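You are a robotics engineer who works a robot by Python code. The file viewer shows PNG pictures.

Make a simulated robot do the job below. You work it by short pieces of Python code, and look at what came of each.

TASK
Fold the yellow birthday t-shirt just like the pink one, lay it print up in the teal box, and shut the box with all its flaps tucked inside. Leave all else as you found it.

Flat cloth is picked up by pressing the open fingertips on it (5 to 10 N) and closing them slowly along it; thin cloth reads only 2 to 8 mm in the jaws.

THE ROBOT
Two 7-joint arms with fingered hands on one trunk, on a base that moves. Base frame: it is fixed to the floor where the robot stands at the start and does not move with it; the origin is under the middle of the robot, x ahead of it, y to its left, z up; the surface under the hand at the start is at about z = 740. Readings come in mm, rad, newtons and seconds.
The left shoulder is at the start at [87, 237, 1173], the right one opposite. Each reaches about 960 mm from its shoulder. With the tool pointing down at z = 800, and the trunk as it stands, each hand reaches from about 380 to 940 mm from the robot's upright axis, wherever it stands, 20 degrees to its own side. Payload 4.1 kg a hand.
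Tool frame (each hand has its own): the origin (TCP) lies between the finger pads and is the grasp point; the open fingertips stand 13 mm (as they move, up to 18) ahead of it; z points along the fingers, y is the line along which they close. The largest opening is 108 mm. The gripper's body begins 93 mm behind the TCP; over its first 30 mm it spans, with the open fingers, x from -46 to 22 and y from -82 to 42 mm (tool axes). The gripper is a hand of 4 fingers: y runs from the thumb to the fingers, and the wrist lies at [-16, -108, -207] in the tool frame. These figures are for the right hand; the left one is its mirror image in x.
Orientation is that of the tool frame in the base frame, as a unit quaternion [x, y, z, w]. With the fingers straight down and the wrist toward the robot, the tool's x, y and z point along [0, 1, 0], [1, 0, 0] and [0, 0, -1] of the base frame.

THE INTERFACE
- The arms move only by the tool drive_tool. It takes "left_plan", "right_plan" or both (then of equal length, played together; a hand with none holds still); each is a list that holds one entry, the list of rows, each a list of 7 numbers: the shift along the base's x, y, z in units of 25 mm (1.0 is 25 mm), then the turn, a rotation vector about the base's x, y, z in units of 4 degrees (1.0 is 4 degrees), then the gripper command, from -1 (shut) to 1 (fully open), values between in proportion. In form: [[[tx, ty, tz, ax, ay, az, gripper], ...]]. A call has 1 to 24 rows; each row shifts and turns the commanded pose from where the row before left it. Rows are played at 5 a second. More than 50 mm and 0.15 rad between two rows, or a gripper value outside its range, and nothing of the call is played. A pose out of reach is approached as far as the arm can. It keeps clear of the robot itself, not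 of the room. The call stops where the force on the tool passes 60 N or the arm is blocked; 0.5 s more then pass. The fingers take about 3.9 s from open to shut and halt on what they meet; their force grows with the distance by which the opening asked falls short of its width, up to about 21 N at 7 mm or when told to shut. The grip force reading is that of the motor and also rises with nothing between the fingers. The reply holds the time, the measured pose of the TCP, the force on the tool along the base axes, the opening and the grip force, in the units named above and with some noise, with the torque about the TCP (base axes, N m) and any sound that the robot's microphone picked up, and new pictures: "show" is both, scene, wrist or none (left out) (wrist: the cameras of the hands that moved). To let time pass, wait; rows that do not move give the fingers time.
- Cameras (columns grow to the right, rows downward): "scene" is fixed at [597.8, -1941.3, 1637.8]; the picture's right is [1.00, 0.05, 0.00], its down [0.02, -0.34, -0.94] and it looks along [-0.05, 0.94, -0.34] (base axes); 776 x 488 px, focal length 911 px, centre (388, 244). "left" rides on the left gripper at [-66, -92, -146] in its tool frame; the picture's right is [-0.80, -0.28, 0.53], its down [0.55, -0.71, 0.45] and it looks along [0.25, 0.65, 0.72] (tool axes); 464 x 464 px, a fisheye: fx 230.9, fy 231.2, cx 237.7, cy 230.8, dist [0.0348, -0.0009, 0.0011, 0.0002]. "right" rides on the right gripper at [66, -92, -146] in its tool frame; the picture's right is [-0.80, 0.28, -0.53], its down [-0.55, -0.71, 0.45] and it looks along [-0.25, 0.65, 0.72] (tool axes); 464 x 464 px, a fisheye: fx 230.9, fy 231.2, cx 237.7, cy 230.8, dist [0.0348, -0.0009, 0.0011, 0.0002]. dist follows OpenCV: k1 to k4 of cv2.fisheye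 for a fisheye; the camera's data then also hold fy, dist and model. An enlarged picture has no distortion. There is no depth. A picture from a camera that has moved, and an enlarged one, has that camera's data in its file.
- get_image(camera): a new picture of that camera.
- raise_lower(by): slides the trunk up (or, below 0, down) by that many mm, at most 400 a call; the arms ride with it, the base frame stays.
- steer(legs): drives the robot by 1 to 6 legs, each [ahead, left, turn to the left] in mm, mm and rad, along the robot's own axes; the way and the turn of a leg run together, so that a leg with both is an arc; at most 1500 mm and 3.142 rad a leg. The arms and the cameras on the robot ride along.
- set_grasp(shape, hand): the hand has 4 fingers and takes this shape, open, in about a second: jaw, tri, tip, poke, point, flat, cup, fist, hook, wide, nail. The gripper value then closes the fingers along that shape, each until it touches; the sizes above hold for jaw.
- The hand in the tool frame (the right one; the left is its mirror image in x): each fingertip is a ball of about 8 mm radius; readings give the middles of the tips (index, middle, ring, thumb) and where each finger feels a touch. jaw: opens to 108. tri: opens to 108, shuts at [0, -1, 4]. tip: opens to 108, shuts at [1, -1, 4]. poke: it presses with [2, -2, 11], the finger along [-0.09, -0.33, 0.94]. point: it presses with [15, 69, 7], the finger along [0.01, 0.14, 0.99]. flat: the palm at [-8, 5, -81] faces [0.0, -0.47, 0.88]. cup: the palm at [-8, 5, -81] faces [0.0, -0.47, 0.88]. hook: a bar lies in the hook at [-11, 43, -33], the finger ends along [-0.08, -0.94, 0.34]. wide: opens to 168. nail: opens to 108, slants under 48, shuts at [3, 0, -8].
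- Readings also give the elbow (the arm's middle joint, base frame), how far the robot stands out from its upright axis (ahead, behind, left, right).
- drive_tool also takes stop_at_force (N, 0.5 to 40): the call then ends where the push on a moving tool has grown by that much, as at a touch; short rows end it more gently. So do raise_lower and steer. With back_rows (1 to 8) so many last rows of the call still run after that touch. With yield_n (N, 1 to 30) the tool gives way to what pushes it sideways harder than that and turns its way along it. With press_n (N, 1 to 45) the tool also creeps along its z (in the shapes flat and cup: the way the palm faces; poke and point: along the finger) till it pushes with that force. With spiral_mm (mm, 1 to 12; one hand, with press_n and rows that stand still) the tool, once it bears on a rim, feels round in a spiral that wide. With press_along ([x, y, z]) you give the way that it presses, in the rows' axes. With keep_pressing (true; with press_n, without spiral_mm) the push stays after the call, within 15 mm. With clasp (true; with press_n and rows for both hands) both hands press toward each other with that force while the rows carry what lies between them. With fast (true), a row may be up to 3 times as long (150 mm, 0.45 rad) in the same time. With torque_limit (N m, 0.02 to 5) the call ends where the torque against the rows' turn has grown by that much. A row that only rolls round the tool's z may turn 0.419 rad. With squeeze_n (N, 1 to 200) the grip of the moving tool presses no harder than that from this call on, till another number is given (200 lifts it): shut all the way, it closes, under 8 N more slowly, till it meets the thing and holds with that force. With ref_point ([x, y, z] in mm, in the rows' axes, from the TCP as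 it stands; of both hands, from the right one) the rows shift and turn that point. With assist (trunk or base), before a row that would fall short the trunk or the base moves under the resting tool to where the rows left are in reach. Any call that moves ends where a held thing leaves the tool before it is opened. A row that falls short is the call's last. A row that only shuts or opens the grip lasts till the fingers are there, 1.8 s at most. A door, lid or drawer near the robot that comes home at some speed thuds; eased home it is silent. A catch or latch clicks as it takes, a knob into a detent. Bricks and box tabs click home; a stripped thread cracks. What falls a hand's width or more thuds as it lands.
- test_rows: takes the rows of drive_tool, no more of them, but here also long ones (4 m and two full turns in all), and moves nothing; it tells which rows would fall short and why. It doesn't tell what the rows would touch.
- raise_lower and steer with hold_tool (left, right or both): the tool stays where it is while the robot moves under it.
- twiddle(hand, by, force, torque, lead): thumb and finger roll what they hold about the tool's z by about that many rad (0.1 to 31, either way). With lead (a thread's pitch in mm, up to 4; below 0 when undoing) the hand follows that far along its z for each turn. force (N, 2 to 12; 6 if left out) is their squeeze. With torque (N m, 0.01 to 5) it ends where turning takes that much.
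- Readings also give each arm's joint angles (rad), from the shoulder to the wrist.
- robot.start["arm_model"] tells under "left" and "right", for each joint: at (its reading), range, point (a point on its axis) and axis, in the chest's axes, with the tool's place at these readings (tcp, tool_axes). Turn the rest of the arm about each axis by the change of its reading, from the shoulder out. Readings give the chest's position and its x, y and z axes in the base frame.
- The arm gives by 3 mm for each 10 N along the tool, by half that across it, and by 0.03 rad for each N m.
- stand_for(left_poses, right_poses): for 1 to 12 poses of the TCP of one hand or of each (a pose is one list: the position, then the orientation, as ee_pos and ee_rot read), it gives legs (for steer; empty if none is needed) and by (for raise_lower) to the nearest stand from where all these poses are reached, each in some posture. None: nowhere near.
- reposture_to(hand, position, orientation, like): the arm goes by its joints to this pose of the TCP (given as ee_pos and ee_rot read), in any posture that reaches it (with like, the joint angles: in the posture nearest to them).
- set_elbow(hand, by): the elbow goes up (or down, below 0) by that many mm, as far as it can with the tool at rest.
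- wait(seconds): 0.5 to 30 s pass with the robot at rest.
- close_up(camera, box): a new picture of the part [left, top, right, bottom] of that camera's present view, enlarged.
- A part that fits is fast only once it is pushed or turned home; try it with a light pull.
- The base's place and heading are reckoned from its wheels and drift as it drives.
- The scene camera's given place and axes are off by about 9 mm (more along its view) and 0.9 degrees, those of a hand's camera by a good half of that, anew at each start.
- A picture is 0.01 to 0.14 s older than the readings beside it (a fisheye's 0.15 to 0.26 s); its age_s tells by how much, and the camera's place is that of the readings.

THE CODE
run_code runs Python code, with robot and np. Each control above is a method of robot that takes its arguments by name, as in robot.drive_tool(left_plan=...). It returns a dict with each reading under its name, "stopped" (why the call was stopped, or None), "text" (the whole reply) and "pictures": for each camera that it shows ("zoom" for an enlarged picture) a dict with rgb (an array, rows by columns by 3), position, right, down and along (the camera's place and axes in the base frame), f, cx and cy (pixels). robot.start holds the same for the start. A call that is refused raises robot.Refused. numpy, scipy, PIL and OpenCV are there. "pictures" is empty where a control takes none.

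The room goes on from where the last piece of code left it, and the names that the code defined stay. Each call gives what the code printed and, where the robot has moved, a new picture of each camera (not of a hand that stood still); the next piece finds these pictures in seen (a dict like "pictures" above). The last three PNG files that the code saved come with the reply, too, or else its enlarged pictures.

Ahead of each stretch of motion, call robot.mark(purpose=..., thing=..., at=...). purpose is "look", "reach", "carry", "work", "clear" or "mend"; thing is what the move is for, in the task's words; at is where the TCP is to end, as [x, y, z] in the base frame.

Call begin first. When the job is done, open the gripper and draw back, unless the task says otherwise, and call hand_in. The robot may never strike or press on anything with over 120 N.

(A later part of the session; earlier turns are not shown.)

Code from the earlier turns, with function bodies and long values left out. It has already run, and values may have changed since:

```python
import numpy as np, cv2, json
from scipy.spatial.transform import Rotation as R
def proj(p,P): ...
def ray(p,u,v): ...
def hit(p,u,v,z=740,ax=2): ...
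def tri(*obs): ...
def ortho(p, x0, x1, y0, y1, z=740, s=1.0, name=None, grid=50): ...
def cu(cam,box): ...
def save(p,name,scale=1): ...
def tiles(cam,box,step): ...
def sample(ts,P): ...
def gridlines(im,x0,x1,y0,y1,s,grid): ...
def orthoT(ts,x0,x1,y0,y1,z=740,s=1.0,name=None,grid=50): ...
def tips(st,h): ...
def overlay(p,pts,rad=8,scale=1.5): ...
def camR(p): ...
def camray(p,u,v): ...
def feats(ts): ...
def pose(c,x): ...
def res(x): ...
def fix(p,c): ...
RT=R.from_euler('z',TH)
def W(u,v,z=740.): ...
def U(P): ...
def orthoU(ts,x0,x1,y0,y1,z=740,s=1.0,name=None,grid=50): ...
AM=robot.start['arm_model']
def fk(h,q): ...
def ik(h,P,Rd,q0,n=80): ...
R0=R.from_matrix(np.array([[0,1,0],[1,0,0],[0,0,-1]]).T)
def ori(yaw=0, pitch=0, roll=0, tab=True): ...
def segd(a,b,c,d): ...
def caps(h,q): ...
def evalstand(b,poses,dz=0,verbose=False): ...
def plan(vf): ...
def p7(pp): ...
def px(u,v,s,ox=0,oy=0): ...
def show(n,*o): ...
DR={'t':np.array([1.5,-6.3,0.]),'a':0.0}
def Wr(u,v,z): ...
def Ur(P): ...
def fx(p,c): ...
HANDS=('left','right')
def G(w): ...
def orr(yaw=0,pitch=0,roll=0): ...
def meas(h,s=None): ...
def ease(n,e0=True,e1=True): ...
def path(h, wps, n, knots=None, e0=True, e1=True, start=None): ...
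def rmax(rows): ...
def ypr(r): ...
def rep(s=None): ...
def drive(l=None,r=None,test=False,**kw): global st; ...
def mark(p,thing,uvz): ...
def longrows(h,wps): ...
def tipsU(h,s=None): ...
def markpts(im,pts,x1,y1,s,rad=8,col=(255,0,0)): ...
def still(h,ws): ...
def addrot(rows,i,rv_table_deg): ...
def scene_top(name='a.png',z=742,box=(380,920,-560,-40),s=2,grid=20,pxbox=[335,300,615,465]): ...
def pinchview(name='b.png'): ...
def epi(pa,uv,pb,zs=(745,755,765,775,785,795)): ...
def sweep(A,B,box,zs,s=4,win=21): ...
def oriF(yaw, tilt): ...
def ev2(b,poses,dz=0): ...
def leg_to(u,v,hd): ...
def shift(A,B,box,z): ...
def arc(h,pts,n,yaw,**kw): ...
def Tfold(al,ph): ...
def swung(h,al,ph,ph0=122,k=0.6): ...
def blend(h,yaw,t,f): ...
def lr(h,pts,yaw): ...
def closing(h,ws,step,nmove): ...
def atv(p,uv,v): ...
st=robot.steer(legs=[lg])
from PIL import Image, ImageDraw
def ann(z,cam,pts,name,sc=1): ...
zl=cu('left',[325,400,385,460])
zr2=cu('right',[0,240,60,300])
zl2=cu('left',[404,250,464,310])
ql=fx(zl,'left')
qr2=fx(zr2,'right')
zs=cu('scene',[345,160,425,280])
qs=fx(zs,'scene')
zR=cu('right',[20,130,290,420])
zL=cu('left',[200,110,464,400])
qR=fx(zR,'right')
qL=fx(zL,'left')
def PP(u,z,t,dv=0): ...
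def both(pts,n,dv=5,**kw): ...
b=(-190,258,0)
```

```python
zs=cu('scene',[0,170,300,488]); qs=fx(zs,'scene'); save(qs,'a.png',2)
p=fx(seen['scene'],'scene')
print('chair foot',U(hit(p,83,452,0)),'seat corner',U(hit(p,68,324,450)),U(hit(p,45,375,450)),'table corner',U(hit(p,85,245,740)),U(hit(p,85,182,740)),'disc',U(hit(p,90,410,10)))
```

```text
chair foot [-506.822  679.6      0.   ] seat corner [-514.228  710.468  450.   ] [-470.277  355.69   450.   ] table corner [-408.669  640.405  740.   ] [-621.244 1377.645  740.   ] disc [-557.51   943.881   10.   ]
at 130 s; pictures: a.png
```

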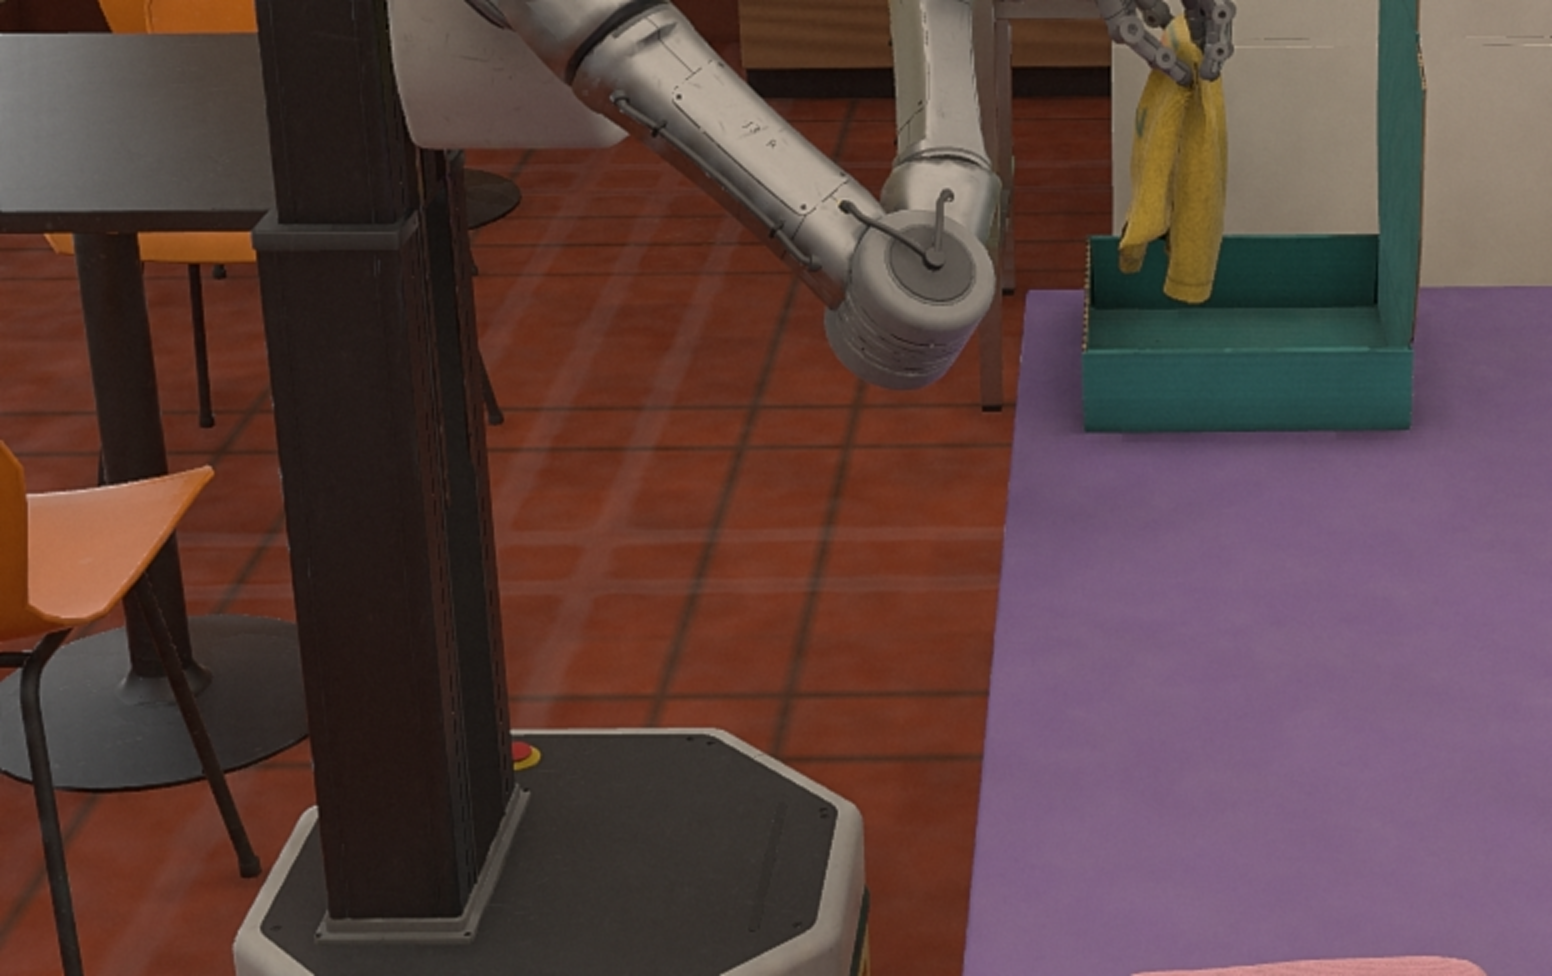

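```python
print('rear leg',[np.round(U(hit(p,24,r_,0))) for r_ in (495,510,530)])
l,r=both([((460,1022),24,None,.5),((428,1012),24,None,1),((428,945),24,None,1)],12); drive(l,r,test=True)
def oS(h,yaw,roll=0,pitch=0):
    # mirrored pose: yaw>0 = right hand turned left; then leaned: roll>0 fingers swing inward; pitch>0 fingers swing forward
    s=1 if h=='right' else -1
    return R.from_euler('z',DR['a'])*RT*R.from_euler('y',-pitch,degrees=True)*R.from_euler('x',s*roll,degrees=True)*R.from_euler('z',s*yaw,degrees=True)*R0
print(RT.inv().apply(oS('right',0,20).apply([0,0,1])))
VC=259.3
def SS(u,v,z,yaw,roll=0,pitch=0): return (((u,v,z),oS('right',yaw,roll,pitch)),((u,2*VC-v,z),oS('left',yaw,roll,pitch)))
for dz in (0,120):
    print('dz',dz)
    ev2((-135,258,0),[('p1',*SS(672,84,1015,0,15,10)),('p2',*SS(640,101,1015,-55,15,10)),('p3',*SS(580,110,1015,0,15,10)),('p4',*SS(417,110,883,0,15,10))],dz)
```

```text
rear leg [array([-617.,  438.,    0.]), array([-589.,  361.,    0.]), array([-555.,  264.,    0.])]
[(np.float64(15.5), np.float64(0.003)), (np.float64(15.5), np.float64(0.001))]
every row is in reach
left fingertips at the last pose, as now bent (base frame): [[412.0, 356.0, 944.0], [416.0, 375.0, 946.0], [412.0, 393.0, 950.0], [396.0, 369.0, 942.0]]
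right fingertips at the last pose, as now bent (base frame): [[424.0, 248.0, 945.0], [431.0, 231.0, 948.0], [429.0, 211.0, 951.0], [409.0, 233.0, 943.0]]
[ 0.     0.342 -0.94 ]
dz 0
p1 249
   R 0 [ 0.93  0.56 -0.44  1.59  0.62 -1.35  0.78] [ 273. -117. 1009.] [ 531.   15. 1189.]
   L 0 [ 1.1   0.85 -0.89  1.64  0.83 -1.08  1.08] [ 269.  705. 1101.] [ 531.  504. 1189.]
p2 123
   R 0 [ 1.04  0.32 -0.44  1.49  0.24 -1.96  1.58] [ 301.  -23. 1013.] [ 528.  124. 1219.]
   L 0 [ 1.19  0.63 -0.85  1.59  0.7  -1.82  1.94] [ 309.  625. 1094.] [ 528.  394. 1219.]
p3 197
   R 0 [ 0.8   0.56 -0.43  1.95  0.55 -1.55  0.92] [ 242. -131.  970.] [ 439.   41. 1189.]
   L 0 [ 1.01  0.93 -0.86  1.99  0.72 -1.24  1.28] [ 241.  737. 1086.] [ 439.  478. 1189.]
p4 197
   R 0 [ 0.33  0.57 -0.57  2.37  0.22 -1.51  1.02] [  90. -166.  863.] [ 276.   41. 1057.]
   L 0 [ 0.59  0.98 -0.98  2.39  0.25 -1.29  1.51] [139. 782. 994.] [ 276.  478. 1057.]
dz 120
p1 249
   R 0 [ 0.77  0.5  -0.49  1.52  0.51 -1.14  0.75] [ 238. -111. 1070.] [ 531.   15. 1189.]
   L 0 [ 0.97  0.79 -0.99  1.56  0.66 -0.89  1.14] [ 253.  701. 1165.] [ 531.  504. 1189.]
p2 123
   R 0 [ 0.85  0.22 -0.42  1.43  0.06 -1.76  1.54] [ 259.   -6. 1060.] [ 528.  124. 1219.]
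   L 0 [ 0.99  0.54 -0.87  1.53  0.51 -1.68  1.93] [ 283.  617. 1135.] [ 528.  394. 1219.]
p3 197
   R 0 [ 0.61  0.5  -0.49  1.87  0.39 -1.32  0.87] [ 190. -125. 1027.] [ 439.   41. 1189.]
   L 0 [ 0.84  0.86 -0.97  1.91  0.5  -1.07  1.32] [ 217.  732. 1144.] [ 439.  478. 1189.]
p4 197
   R 0 [ 0.13  0.5  -0.62  2.15  0.05 -1.18  0.93] [  16. -145.  946.] [ 276.   41. 1057.]
   L 0 [ 0.41  0.88 -1.06  2.15 -0.   -1.06  1.51] [  96.  763. 1053.] [ 276.  478. 1057.]
at 130 s; pictures: scene
```

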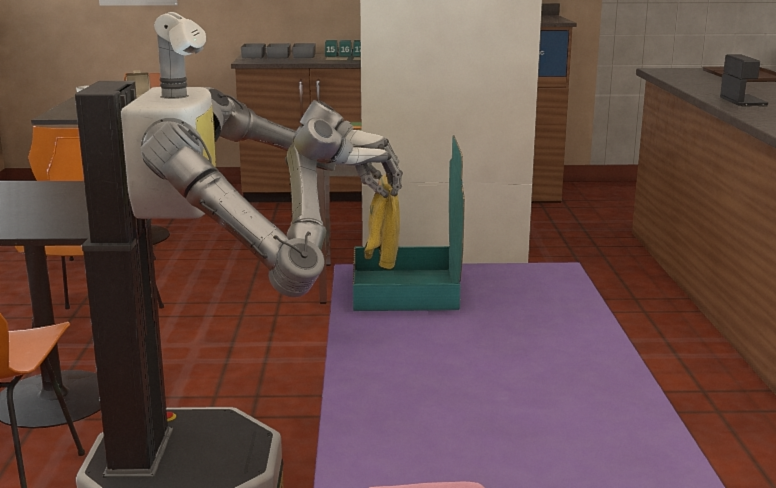

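```python
pl=fx(robot.get_image(camera='left')['pictures']['left'],'left'); pr=fx(robot.get_image(camera='right')['pictures']['right'],'right')
save(np.hstack([pl['rgb'],pr['rgb']]),'a.png',2)
print(U(pl['position']),U(pr['position']))
zs=cu('scene',[300,0,600,330]); qs=fx(zs,'scene'); save(qs,'b.png',2)
```

```text
[ 334.5    301.476 1118.446] [ 336.853  220.027 1111.063]
at 130 s; pictures: a.png, b.png
```

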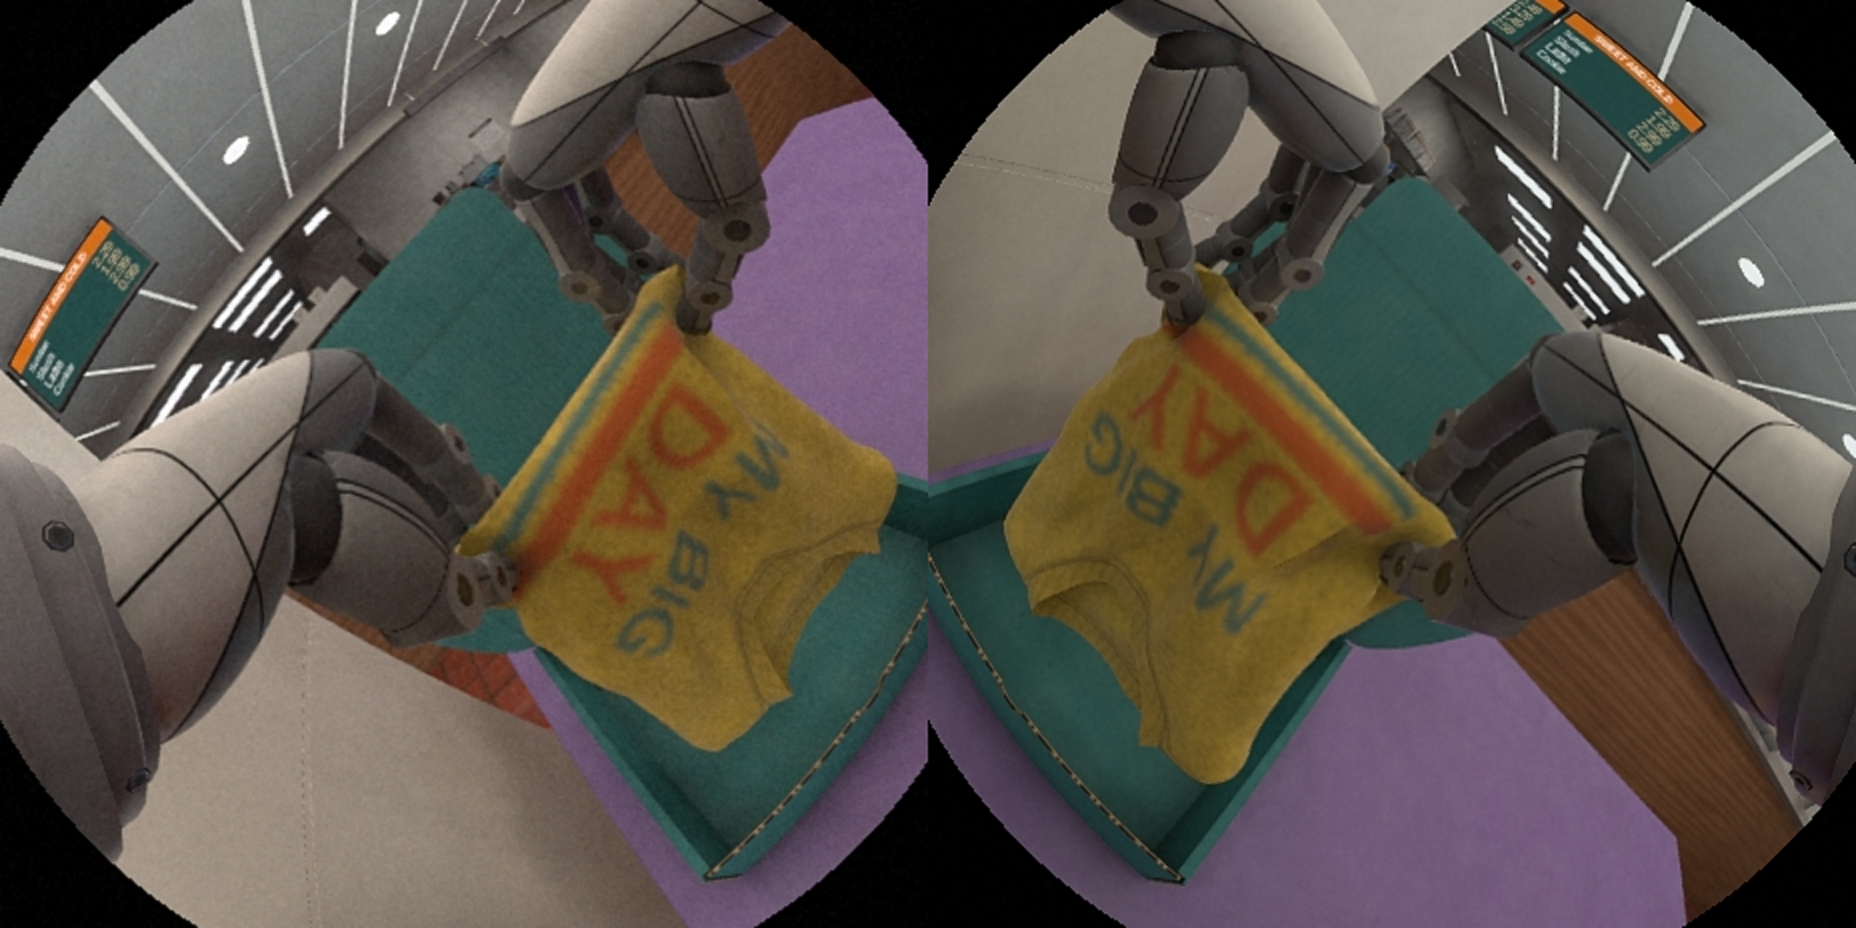

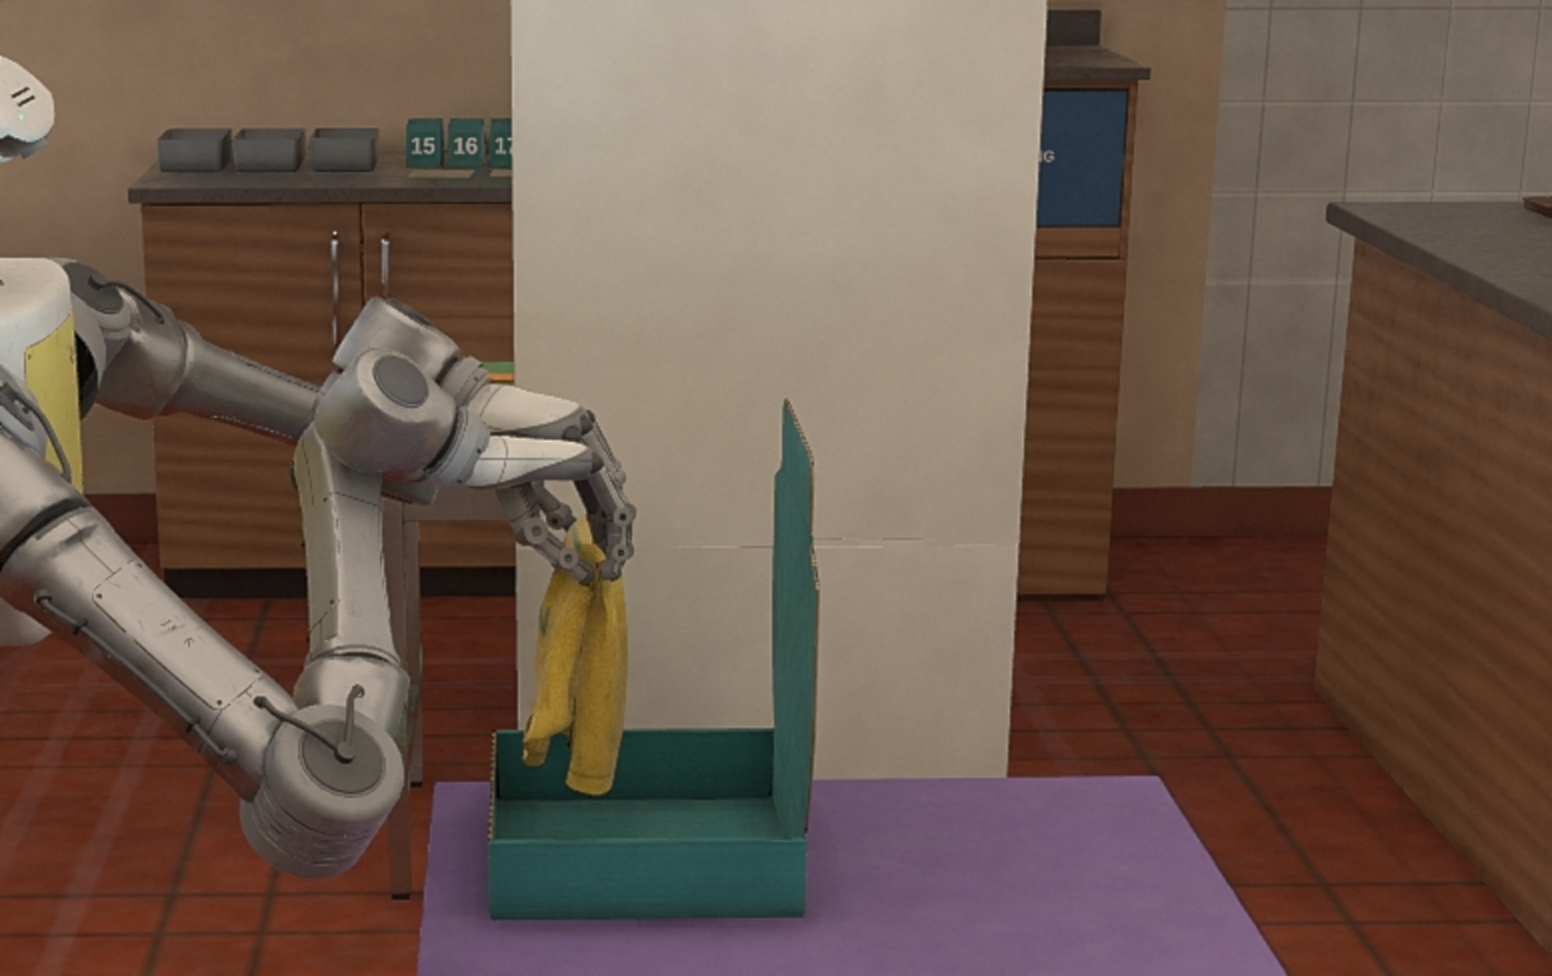

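```python
def ray_plane_v(p,uv,v): 
    o=U(p['position']); d=RT.inv().apply(ray(p,*uv)); return o+d*(v-o[1])/d[1]
for v in (600,625,650,700):
    print(v,np.round(ray_plane_v(qs,px(850,546,2),v)),np.round(ray_plane_v(pl,px(307,780,2),v)),np.round(ray_plane_v(pr,px(1050,176,2,928),v)),np.round(ray_plane_v(qs,px(516,600,2),v)))
def ev3(b,poses,dz=0,q0=None,verbose=True):
    Rb=R.from_euler('z',b[2],degrees=True); q=q0 or {h:np.array(st[h+'_joint angles']) for h in HANDS}; q=dict(q)
    tw=lambda p:Rb.apply(p+[6.5,0,1164.3+dz])+[b[0],b[1],0]
    for name,pr_,pl_ in poses:
        o=[]
        for h,pp in(('right',pr_),('left',pl_)):
            if pp is None: o.append(None); continue
            P=Rb.inv().apply(np.array(pp[0],float)-[b[0],b[1],0])-[6.5,0,1164.3+dz]
            q[h],e1,e2=ik(h,P,(Rb.inv()*RT.inv()*pp[1]).as_matrix(),q[h],n=150)
            pts=fk(h,q[h])[2]
            o.append((round(e1+300*e2),np.round(q[h],2).tolist(),np.round(tw(pts[3])).tolist()))
        c=min(segd(a[0],a[1],b_[0],b_[1])-a[2]-b_[2] for a in caps('left',q['left']) for b_ in caps('right',q['right']))
        pc=min(np.hypot(max(427-p[0],0),max(625-p[1],0))-a[2] for a in caps('left',q['left']) for p in [tw(a[0]+(a[1]-a[0])*t) for t in np.linspace(0,1,15)])
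        print(name,'arms',round(c),'pillar',round(pc),'| R',o[0],'| L',o[1])
poses=[('now',*PP(491,1022,24)),('a',*PP(380,1012,24,5)),('a2',*PP(380,940,24,5)),('d',*PP(620,770,22,5)),('p1',*SS(672,84,1015,0,15,10)),('p2',*SS(640,101,1015,-55,15,10)),('p3',*SS(580,110,1015,0,15,10)),('p4',*SS(417,110,883,0,15,10))]
for b,dz in [((-170,150,0),0),((-150,130,8),0),((-190,190,-5),0),((-150,150,0),100)]:
    print(b,dz); ev3(b,poses,dz)
```

```text
600 [761. 600. 931.] [611. 600. 940.] [559. 600. 938.] [429. 600. 878.]
625 [764. 625. 924.] [634. 625. 925.] [573. 625. 926.] [429. 625. 871.]
650 [767. 650. 917.] [658. 650. 910.] [588. 650. 915.] [429. 650. 863.]
700 [774. 700. 904.] [704. 700. 880.] [617. 700. 892.] [428. 700. 849.]
(-170, 150, 0) 0
now arms 34 pillar 159 | R (0, [0.95, 0.3, -0.82, 1.98, 0.14, -1.59, 0.79], [245.0, -125.0, 972.0]) | L (0, [0.8, 0.96, -0.75, 2.24, 0.46, -1.26, 0.86], [161.0, 657.0, 1044.0])
a arms 34 pillar 246 | R (0, [0.87, 0.25, -0.95, 2.26, 0.01, -1.86, 0.87], [223.0, -112.0, 940.0]) | L (0, [0.57, -0.3, 0.11, 2.48, -0.11, -1.97, -0.47], [114.0, 259.0, 867.0])
a2 arms 34 pillar 246 | R (0, [0.75, 0.3, -1.06, 2.2, -0.11, -1.7, 0.91], [189.0, -139.0, 905.0]) | L (0, [0.34, -0.36, 0.08, 2.45, -0.07, -1.73, -0.55], [41.0, 250.0, 833.0])
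d arms 34 pillar 180 | R (0, [0.86, 0.21, -1.03, 1.16, -0.02, -0.8, 0.95], [218.0, -97.0, 931.0]) | L (0, [0.58, -0.17, 0.27, 1.42, 0.1, -0.98, -0.56], [131.0, 312.0, 860.0])
p1 arms 249 pillar 66 | R (0, [1.12, 0.45, -0.67, 1.39, 0.6, -1.24, 0.94], [276.0, -165.0, 1051.0]) | L (0, [1.1, 0.09, 0.53, 1.26, 0.08, -1.52, -0.09], [271.0, 370.0, 1018.0])
p2 arms 123 pillar 128 | R (0, [1.23, 0.2, -0.62, 1.2, 0.33, -1.84, 1.74], [289.0, -62.0, 1065.0]) | L (0, [1.17, -0.07, 0.52, 1.19, -0.6, -1.65, 0.81], [267.0, 302.0, 1031.0])
p3 arms 197 pillar 92 | R (0, [1.0, 0.47, -0.67, 1.76, 0.5, -1.46, 1.1], [254.0, -183.0, 1011.0]) | L (0, [0.98, -0.07, 0.54, 1.68, -0.01, -1.76, -0.12], [237.0, 322.0, 967.0])
p4 arms 181 pillar 136 | R (0, [0.59, 0.49, -0.86, 2.19, 0.15, -1.53, 1.27], [145.0, -226.0, 894.0]) | L (0, [0.55, -0.32, 0.54, 2.2, 0.01, -1.82, -0.31], [105.0, 265.0, 859.0])
(-150, 130, 8) 0
now arms 34 pillar 168 | R (0, [0.88, 0.38, -0.78, 2.11, 0.09, -1.73, 0.83], [289.0, -124.0, 959.0]) | L (0, [0.89, 0.86, -0.82, 2.2, 0.48, -1.23, 0.81], [146.0, 646.0, 1040.0])
a arms 34 pillar 245 | R (0, [0.99, 0.47, -1.1, 2.4, 0.12, -1.98, 1.19], [311.0, -138.0, 999.0]) | L (0, [0.5, 0.0, -0.2, 2.48, 0.14, -1.89, -0.07], [102.0, 383.0, 841.0])
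a2 arms 34 pillar 246 | R (0, [0.88, 0.5, -1.24, 2.33, -0.04, -1.84, 1.24], [286.0, -163.0, 964.0]) | L (0, [0.28, -0.0, -0.26, 2.43, 0.1, -1.65, -0.14], [27.0, 380.0, 805.0])
d arms 34 pillar 180 | R (0, [0.89, 0.46, -1.24, 1.39, -0.02, -0.93, 1.26], [286.0, -148.0, 961.0]) | L (0, [0.56, 0.0, -0.15, 1.38, 0.21, -0.89, -0.26], [122.0, 384.0, 855.0])
p1 arms 249 pillar 66 | R (0, [1.1, 0.78, -0.88, 1.65, 0.69, -1.2, 1.24], [319.0, -234.0, 1091.0]) | L (0, [1.06, 0.17, 0.16, 1.23, 0.36, -1.44, 0.12], [251.0, 430.0, 1011.0])
p2 arms 123 pillar 128 | R (0, [1.2, 0.52, -0.82, 1.51, 0.62, -1.92, 2.03], [344.0, -131.0, 1085.0]) | L (0, [1.12, -0.0, 0.14, 1.18, -0.28, -1.73, 1.0], [259.0, 358.0, 1020.0])
p3 arms 197 pillar 92 | R (0, [1.03, 0.81, -0.88, 1.97, 0.6, -1.4, 1.43], [306.0, -252.0, 1073.0]) | L (0, [0.88, 0.07, 0.17, 1.67, 0.28, -1.7, 0.16], [214.0, 404.0, 946.0])
p4 arms 197 pillar 136 | R (0, [0.7, 0.8, -1.09, 2.34, 0.16, -1.54, 1.67], [235.0, -284.0, 971.0]) | L (0, [0.37, -0.07, 0.12, 2.18, 0.24, -1.73, 0.05], [61.0, 367.0, 819.0])
(-190, 190, -5) 0
now arms 34 pillar 147 | R (0, [0.97, 0.3, -0.81, 1.91, 0.2, -1.49, 0.73], [205.0, -116.0, 980.0]) | L (0, [0.8, 0.97, -0.74, 2.23, 0.42, -1.31, 0.9], [182.0, 668.0, 1043.0])
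a arms 33 pillar 245 | R (0, [0.88, 0.27, -0.91, 2.22, 0.08, -1.74, 0.81], [180.0, -115.0, 944.0]) | L (0, [0.5, -0.09, -0.06, 2.48, -0.07, -1.92, -0.18], [107.0, 349.0, 843.0])
a2 arms 34 pillar 246 | R (0, [0.75, 0.31, -1.02, 2.16, -0.04, -1.59, 0.84], [144.0, -134.0, 908.0]) | L (0, [0.27, -0.12, -0.11, 2.44, -0.08, -1.67, -0.23], [29.0, 355.0, 807.0])
d arms 34 pillar 180 | R (0, [0.91, 0.14, -1.01, 1.02, 0.04, -0.69, 0.84], [185.0, -59.0, 942.0]) | L (0, [0.53, -0.0, 0.07, 1.41, 0.1, -0.92, -0.27], [125.0, 383.0, 849.0])
p1 arms 249 pillar 66 | R (0, [1.2, 0.38, -0.7, 1.19, 0.67, -1.13, 0.83], [243.0, -128.0, 1073.0]) | L (0, [1.01, 0.22, 0.36, 1.31, 0.2, -1.5, 0.09], [263.0, 422.0, 999.0])
p2 arms 123 pillar 128 | R (0, [1.31, 0.15, -0.65, 1.02, 0.37, -1.7, 1.68], [255.0, -34.0, 1090.0]) | L (0, [1.1, 0.05, 0.34, 1.22, -0.45, -1.73, 0.95], [264.0, 349.0, 1016.0])
p3 arms 197 pillar 92 | R (0, [1.05, 0.43, -0.68, 1.63, 0.55, -1.36, 1.01], [217.0, -159.0, 1024.0]) | L (0, [0.87, 0.08, 0.37, 1.72, 0.12, -1.74, 0.1], [226.0, 386.0, 943.0])
p4 arms 197 pillar 136 | R (0, [0.63, 0.48, -0.83, 2.11, 0.23, -1.44, 1.18], [104.0, -207.0, 902.0]) | L (0, [0.4, -0.16, 0.32, 2.23, 0.08, -1.75, -0.03], [69.0, 346.0, 824.0])
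(-150, 150, 0) 100
now arms 34 pillar 166 | R (0, [0.76, 0.3, -0.94, 1.95, -0.04, -1.45, 0.83], [217.0, -142.0, 1013.0]) | L (0, [0.63, 0.94, -0.87, 2.21, 0.2, -1.12, 0.93], [141.0, 662.0, 1093.0])
a arms 34 pillar 203 | R (0, [0.65, 0.27, -1.09, 2.2, -0.21, -1.67, 0.88], [178.0, -136.0, 975.0]) | L (0, [1.07, 1.28, -1.7, 2.48, -0.18, -1.14, 1.62], [149.0, 709.0, 1252.0])
a2 arms 34 pillar 203 | R (0, [0.54, 0.31, -1.17, 2.09, -0.32, -1.49, 0.95], [144.0, -158.0, 954.0]) | L (0, [0.94, 1.19, -1.73, 2.34, -0.35, -1.1, 1.68], [150.0, 701.0, 1203.0])
d arms 34 pillar 113 | R (0, [0.77, 0.13, -1.08, 0.91, -0.25, -0.6, 1.14], [208.0, -73.0, 999.0]) | L (0, [0.9, 0.7, -1.57, 1.15, -0.42, -0.4, 1.85], [225.0, 570.0, 1092.0])
p1 arms 249 pillar 20 | R (0, [0.98, 0.47, -0.79, 1.43, 0.5, -1.1, 1.04], [269.0, -184.0, 1101.0]) | L (0, [1.55, 1.04, -2.06, 1.45, 0.65, -0.2, 1.78], [245.0, 617.0, 1337.0])
p2 arms 123 pillar 78 | R (0, [1.05, 0.19, -0.68, 1.27, 0.24, -1.76, 1.8], [281.0, -75.0, 1097.0]) | L (0, [1.65, 0.93, -1.98, 1.61, 1.11, -0.97, 2.32], [270.0, 571.0, 1362.0])
p3 arms 197 pillar 54 | R (0, [0.85, 0.49, -0.8, 1.78, 0.37, -1.31, 1.18], [239.0, -203.0, 1062.0]) | L (0, [1.53, 1.21, -2.01, 1.81, 0.33, -0.41, 2.01], [201.0, 662.0, 1346.0])
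p4 arms 197 pillar 136 | R (0, [0.44, 0.51, -0.98, 2.07, -0.03, -1.31, 1.33], [111.0, -239.0, 963.0]) | L (0, [1.03, 1.31, -1.85, 2.07, -0.26, -0.68, 2.26], [134.0, 718.0, 1245.0])
at 130 s; pictures: none, as the robot has not moved
```

```python
mark('carry','yellow birthday t-shirt',(620,197,770))
lg=leg_to(-200,170,0); print(lg)
st=robot.steer(legs=[lg],hold_tool='both'); rep()
print(Ur(np.r_[st['robot x, y, heading'][:2],0]), st['robot x, y, heading'], st['stopped'])
```

```text
[-116.46361590987651, -88.42635129319461, 0.0031460207310141652]
t 134.2 stopped: None
left [ 487.9  325.1 1021.2] ypr [-23.8  21.8   9.5] F [-0.3 -2.3 -2.8] w 4.1 gf 20.8 q [0.871, 0.897, -0.78, 2.155, 0.454, -1.265, 0.843] elb [ 154.  650. 1044.]
   tips [[-8.5, 13.9, 5.2], [9.7, 12.4, 6.3], [27.1, 4.7, 1.1], [-2.3, -3.3, 0.9]]
right [ 490.6  188.5 1023. ] ypr [23.6 22.1 -9.4] F [-0.8  4.2 -0.4] w 7.0 gf 21.6 q [0.951, 0.33, -0.77, 1.934, 0.178, -1.538, 0.737] elb [ 212. -119.  975.]
   tips [[9.2, 14.6, 5.3], [-9.8, 13.6, 5.0], [-26.3, 5.3, 1.0], [1.5, -5.7, 1.3]]
[-200.596  169.401    0.   ] [-212.4, 157.6, 0.074] None
at 135 s; pictures: scene, right, left
```

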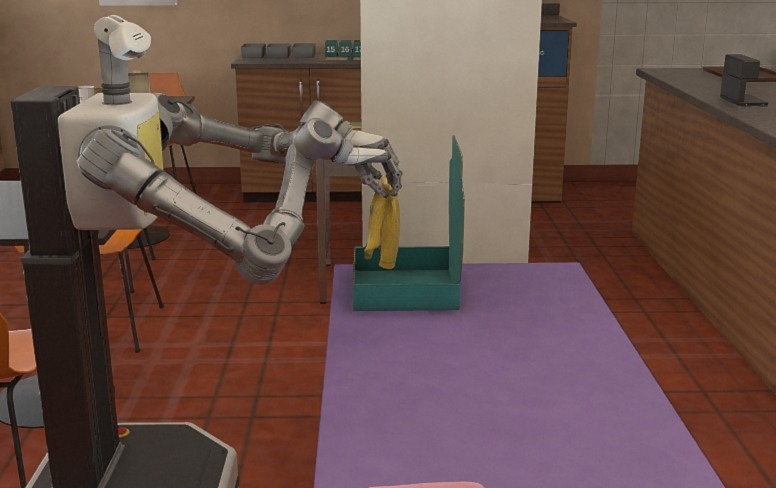

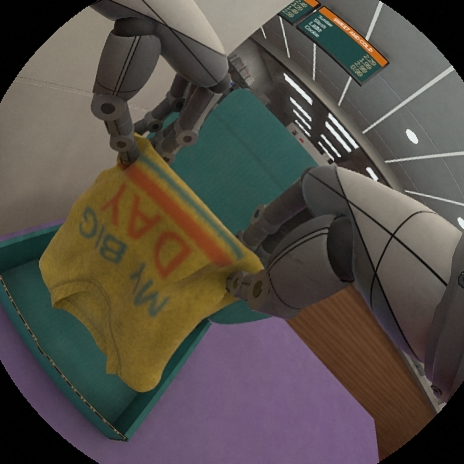

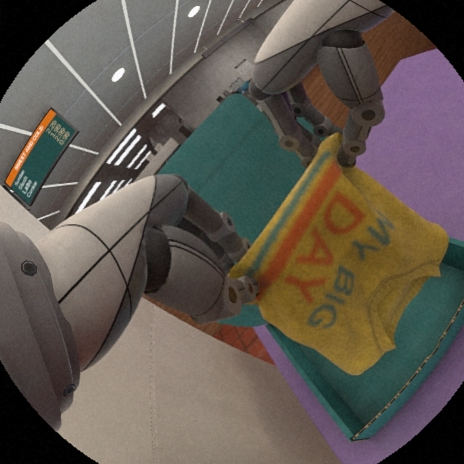

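```python
def mosaic(zs_,name,gain=1.5,sc=1.5):
    im=np.hstack([z['rgb'] for z in zs_]); Image.fromarray(np.clip(im*gain,0,255).astype(np.uint8)).resize((int(im.shape[1]*sc),int(im.shape[0]*sc)),Image.LANCZOS).save(name)
zr=cu('right',[100,400,160,460]); zl=cu('left',[325,400,385,460]); qr=fx(zr,'right'); ql=fx(zl,'left')
mosaic([qr,ql],'a.png')
def both(pts,n,**kw):
    l=arc('left',[((u-1.5,v+68.5,z),t,w) for (u,v,z),t,w in pts],n,-22,**kw)
    r=arc('right',[((u+1.5,v-68.5,z+1),t,w) for (u,v,z),t,w in pts],n,22,**kw)
    return l,r
l,r=both([((425,260,1020),22,None),((376,264,1003),20,None),((378,265,950),20,None),((410,265,933),20,None),((490,265,893),21,None)],16); drive(l,r,test=True)
```

```text
[(np.float64(25.1), np.float64(0.014)), (np.float64(25.1), np.float64(0.014))]
every row is in reach
left fingertips at the last pose, as now bent (base frame): [[473.0, 360.0, 892.0], [478.0, 379.0, 893.0], [474.0, 397.0, 898.0], [458.0, 372.0, 891.0]]
right fingertips at the last pose, as now bent (base frame): [[485.0, 251.0, 893.0], [493.0, 234.0, 896.0], [491.0, 215.0, 899.0], [471.0, 236.0, 892.0]]
at 135 s; pictures: scene, a.png
```

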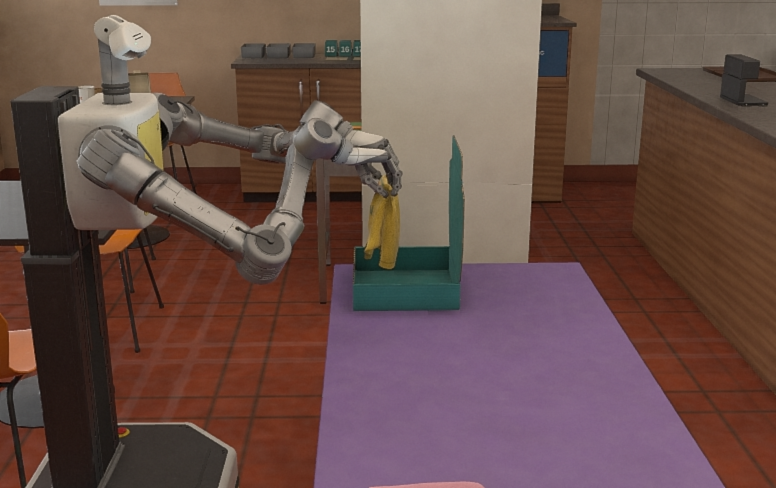

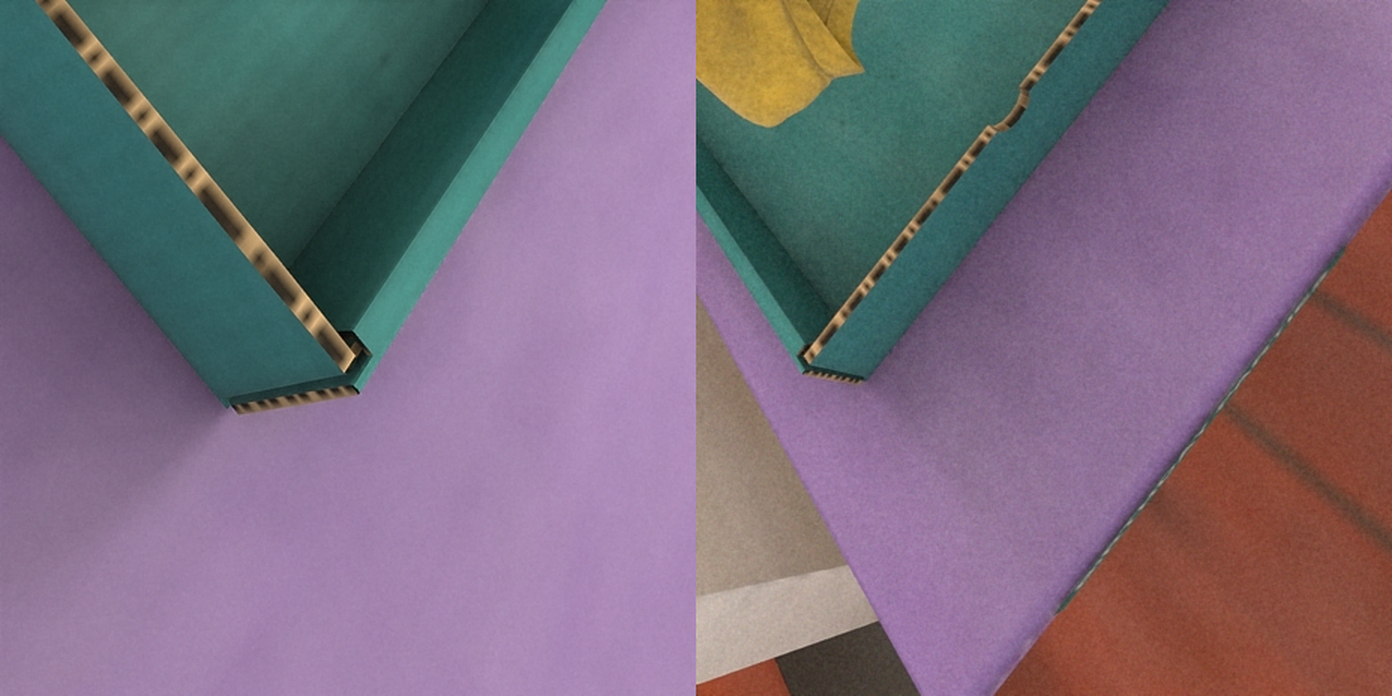

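```python
a=U(hit(qr,*px(358,392,1.5),809)); b_=U(hit(ql,*px(804,375,1.5,696),809)); print(a,b_)
d=(a+b_)/2-np.array([405.2,258.8,809]); print(d); DR['t']=DR['t']+np.r_[d[:2],0]
l,r=both([((425,262,1022),22,None),((374,265,1006),20,None),((374,266,955),20,None),((405,266,936),20,None),((465,266,910),21,None)],20)
drive(l,r)
zs=cu('scene',[310,190,470,320]); save(zs,'a.png',2)
```

```text
[403.799 111.46  809.   ] [402.175 402.071 809.   ]
[-2.213 -2.034  0.   ]
t 139.1 stopped: None
left [463.4 334.3 910.1] ypr [-23.3  19.4   8.2] F [-0.6 -1.3 -0.6] w 4.1 gf 20.7 q [0.668, 0.869, -0.857, 2.135, 0.264, -1.145, 0.88] elb [111. 660. 986.]
   tips [[-8.5, 13.9, 5.2], [9.7, 12.4, 6.3], [27.1, 4.7, 1.1], [-2.6, -5.8, 0.9]]
right [466.2 197.9 910.8] ypr [23.2 19.3 -8.1] F [-2.2  5.2  1.3] w 7.0 gf 21.2 q [0.78, 0.328, -0.904, 1.906, 0.049, -1.412, 0.817] elb [ 170. -131.  920.]
   tips [[9.2, 14.6, 5.3], [-9.8, 13.6, 5.0], [-26.3, 5.3, 1.0], [1.5, -5.7, 1.3]]
   left joints allow a turn about the tool's z of [4.887, -0.698]
   right joints allow a turn about the tool's z of [0.698, -4.189]
at 139 s; pictures: scene, right, left, a.png
```

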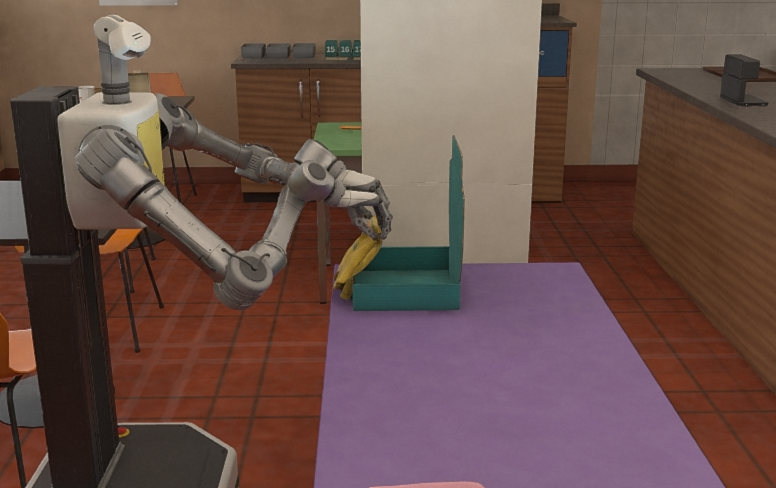

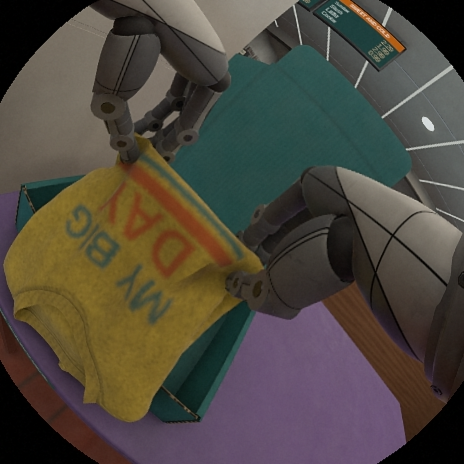

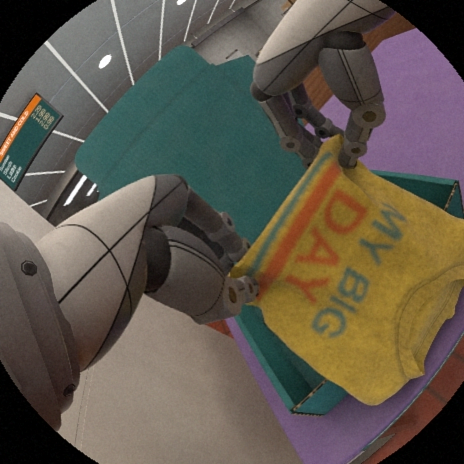

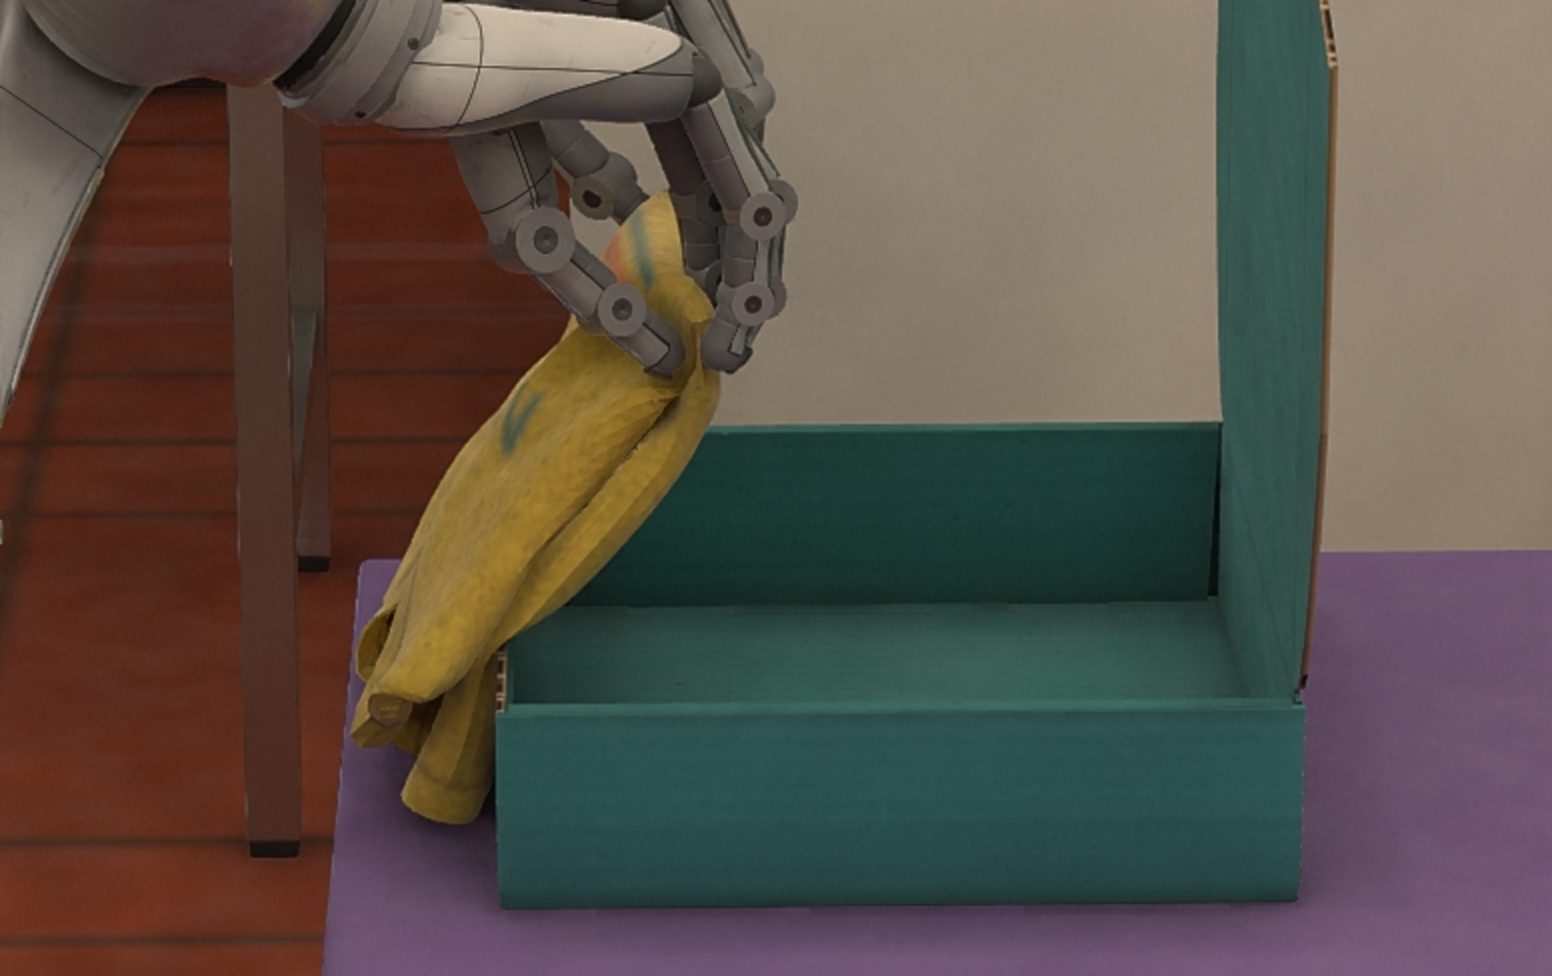

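```python
l,r=both([((510,265,872),21,None),((545,265,822),22,None),((585,265,790),23,None)],14); drive(l,r,test=True)
drive(l,r)
zs=cu('scene',[310,190,470,320]); save(zs,'a.png',2)
```

```text
[(np.float64(14.1), np.float64(0.005)), (np.float64(14.1), np.float64(0.005))]
every row is in reach
left fingertips at the last pose, as now bent (base frame): [[567.0, 365.0, 789.0], [571.0, 384.0, 791.0], [567.0, 402.0, 795.0], [550.0, 378.0, 787.0]]
right fingertips at the last pose, as now bent (base frame): [[578.0, 256.0, 791.0], [586.0, 239.0, 793.0], [584.0, 219.0, 796.0], [564.0, 241.0, 788.0]]
t 142.7 stopped: None
left [584.  333.  790.4] ypr [-23.9  21.4   8.9] F [-1.3 -0.9 -1.7] w 4.1 gf 20.6 q [0.695, 0.646, -0.913, 1.529, 0.152, -0.716, 0.796] elb [139. 588. 941.]
   tips [[-8.5, 13.9, 5.2], [9.7, 12.4, 6.3], [27.1, 4.7, 1.1], [-2.6, -5.8, 0.9]]
right [586.2 196.  791. ] ypr [23.8 21.2 -9.4] F [0.3 3.9 2.8] w 7.0 gf 21.6 q [0.806, 0.239, -0.932, 1.3, -0.037, -0.876, 0.84] elb [174. -95. 917.]
   tips [[9.2, 14.6, 5.3], [-9.8, 13.6, 5.0], [-26.3, 5.3, 1.0], [1.5, -5.7, 1.3]]
   left joints allow a turn about the tool's z of [0.698, -0.698]
   right joints allow a turn about the tool's z of [0.873, -0.873]
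at 143 s; pictures: scene, right, left, a.png
```

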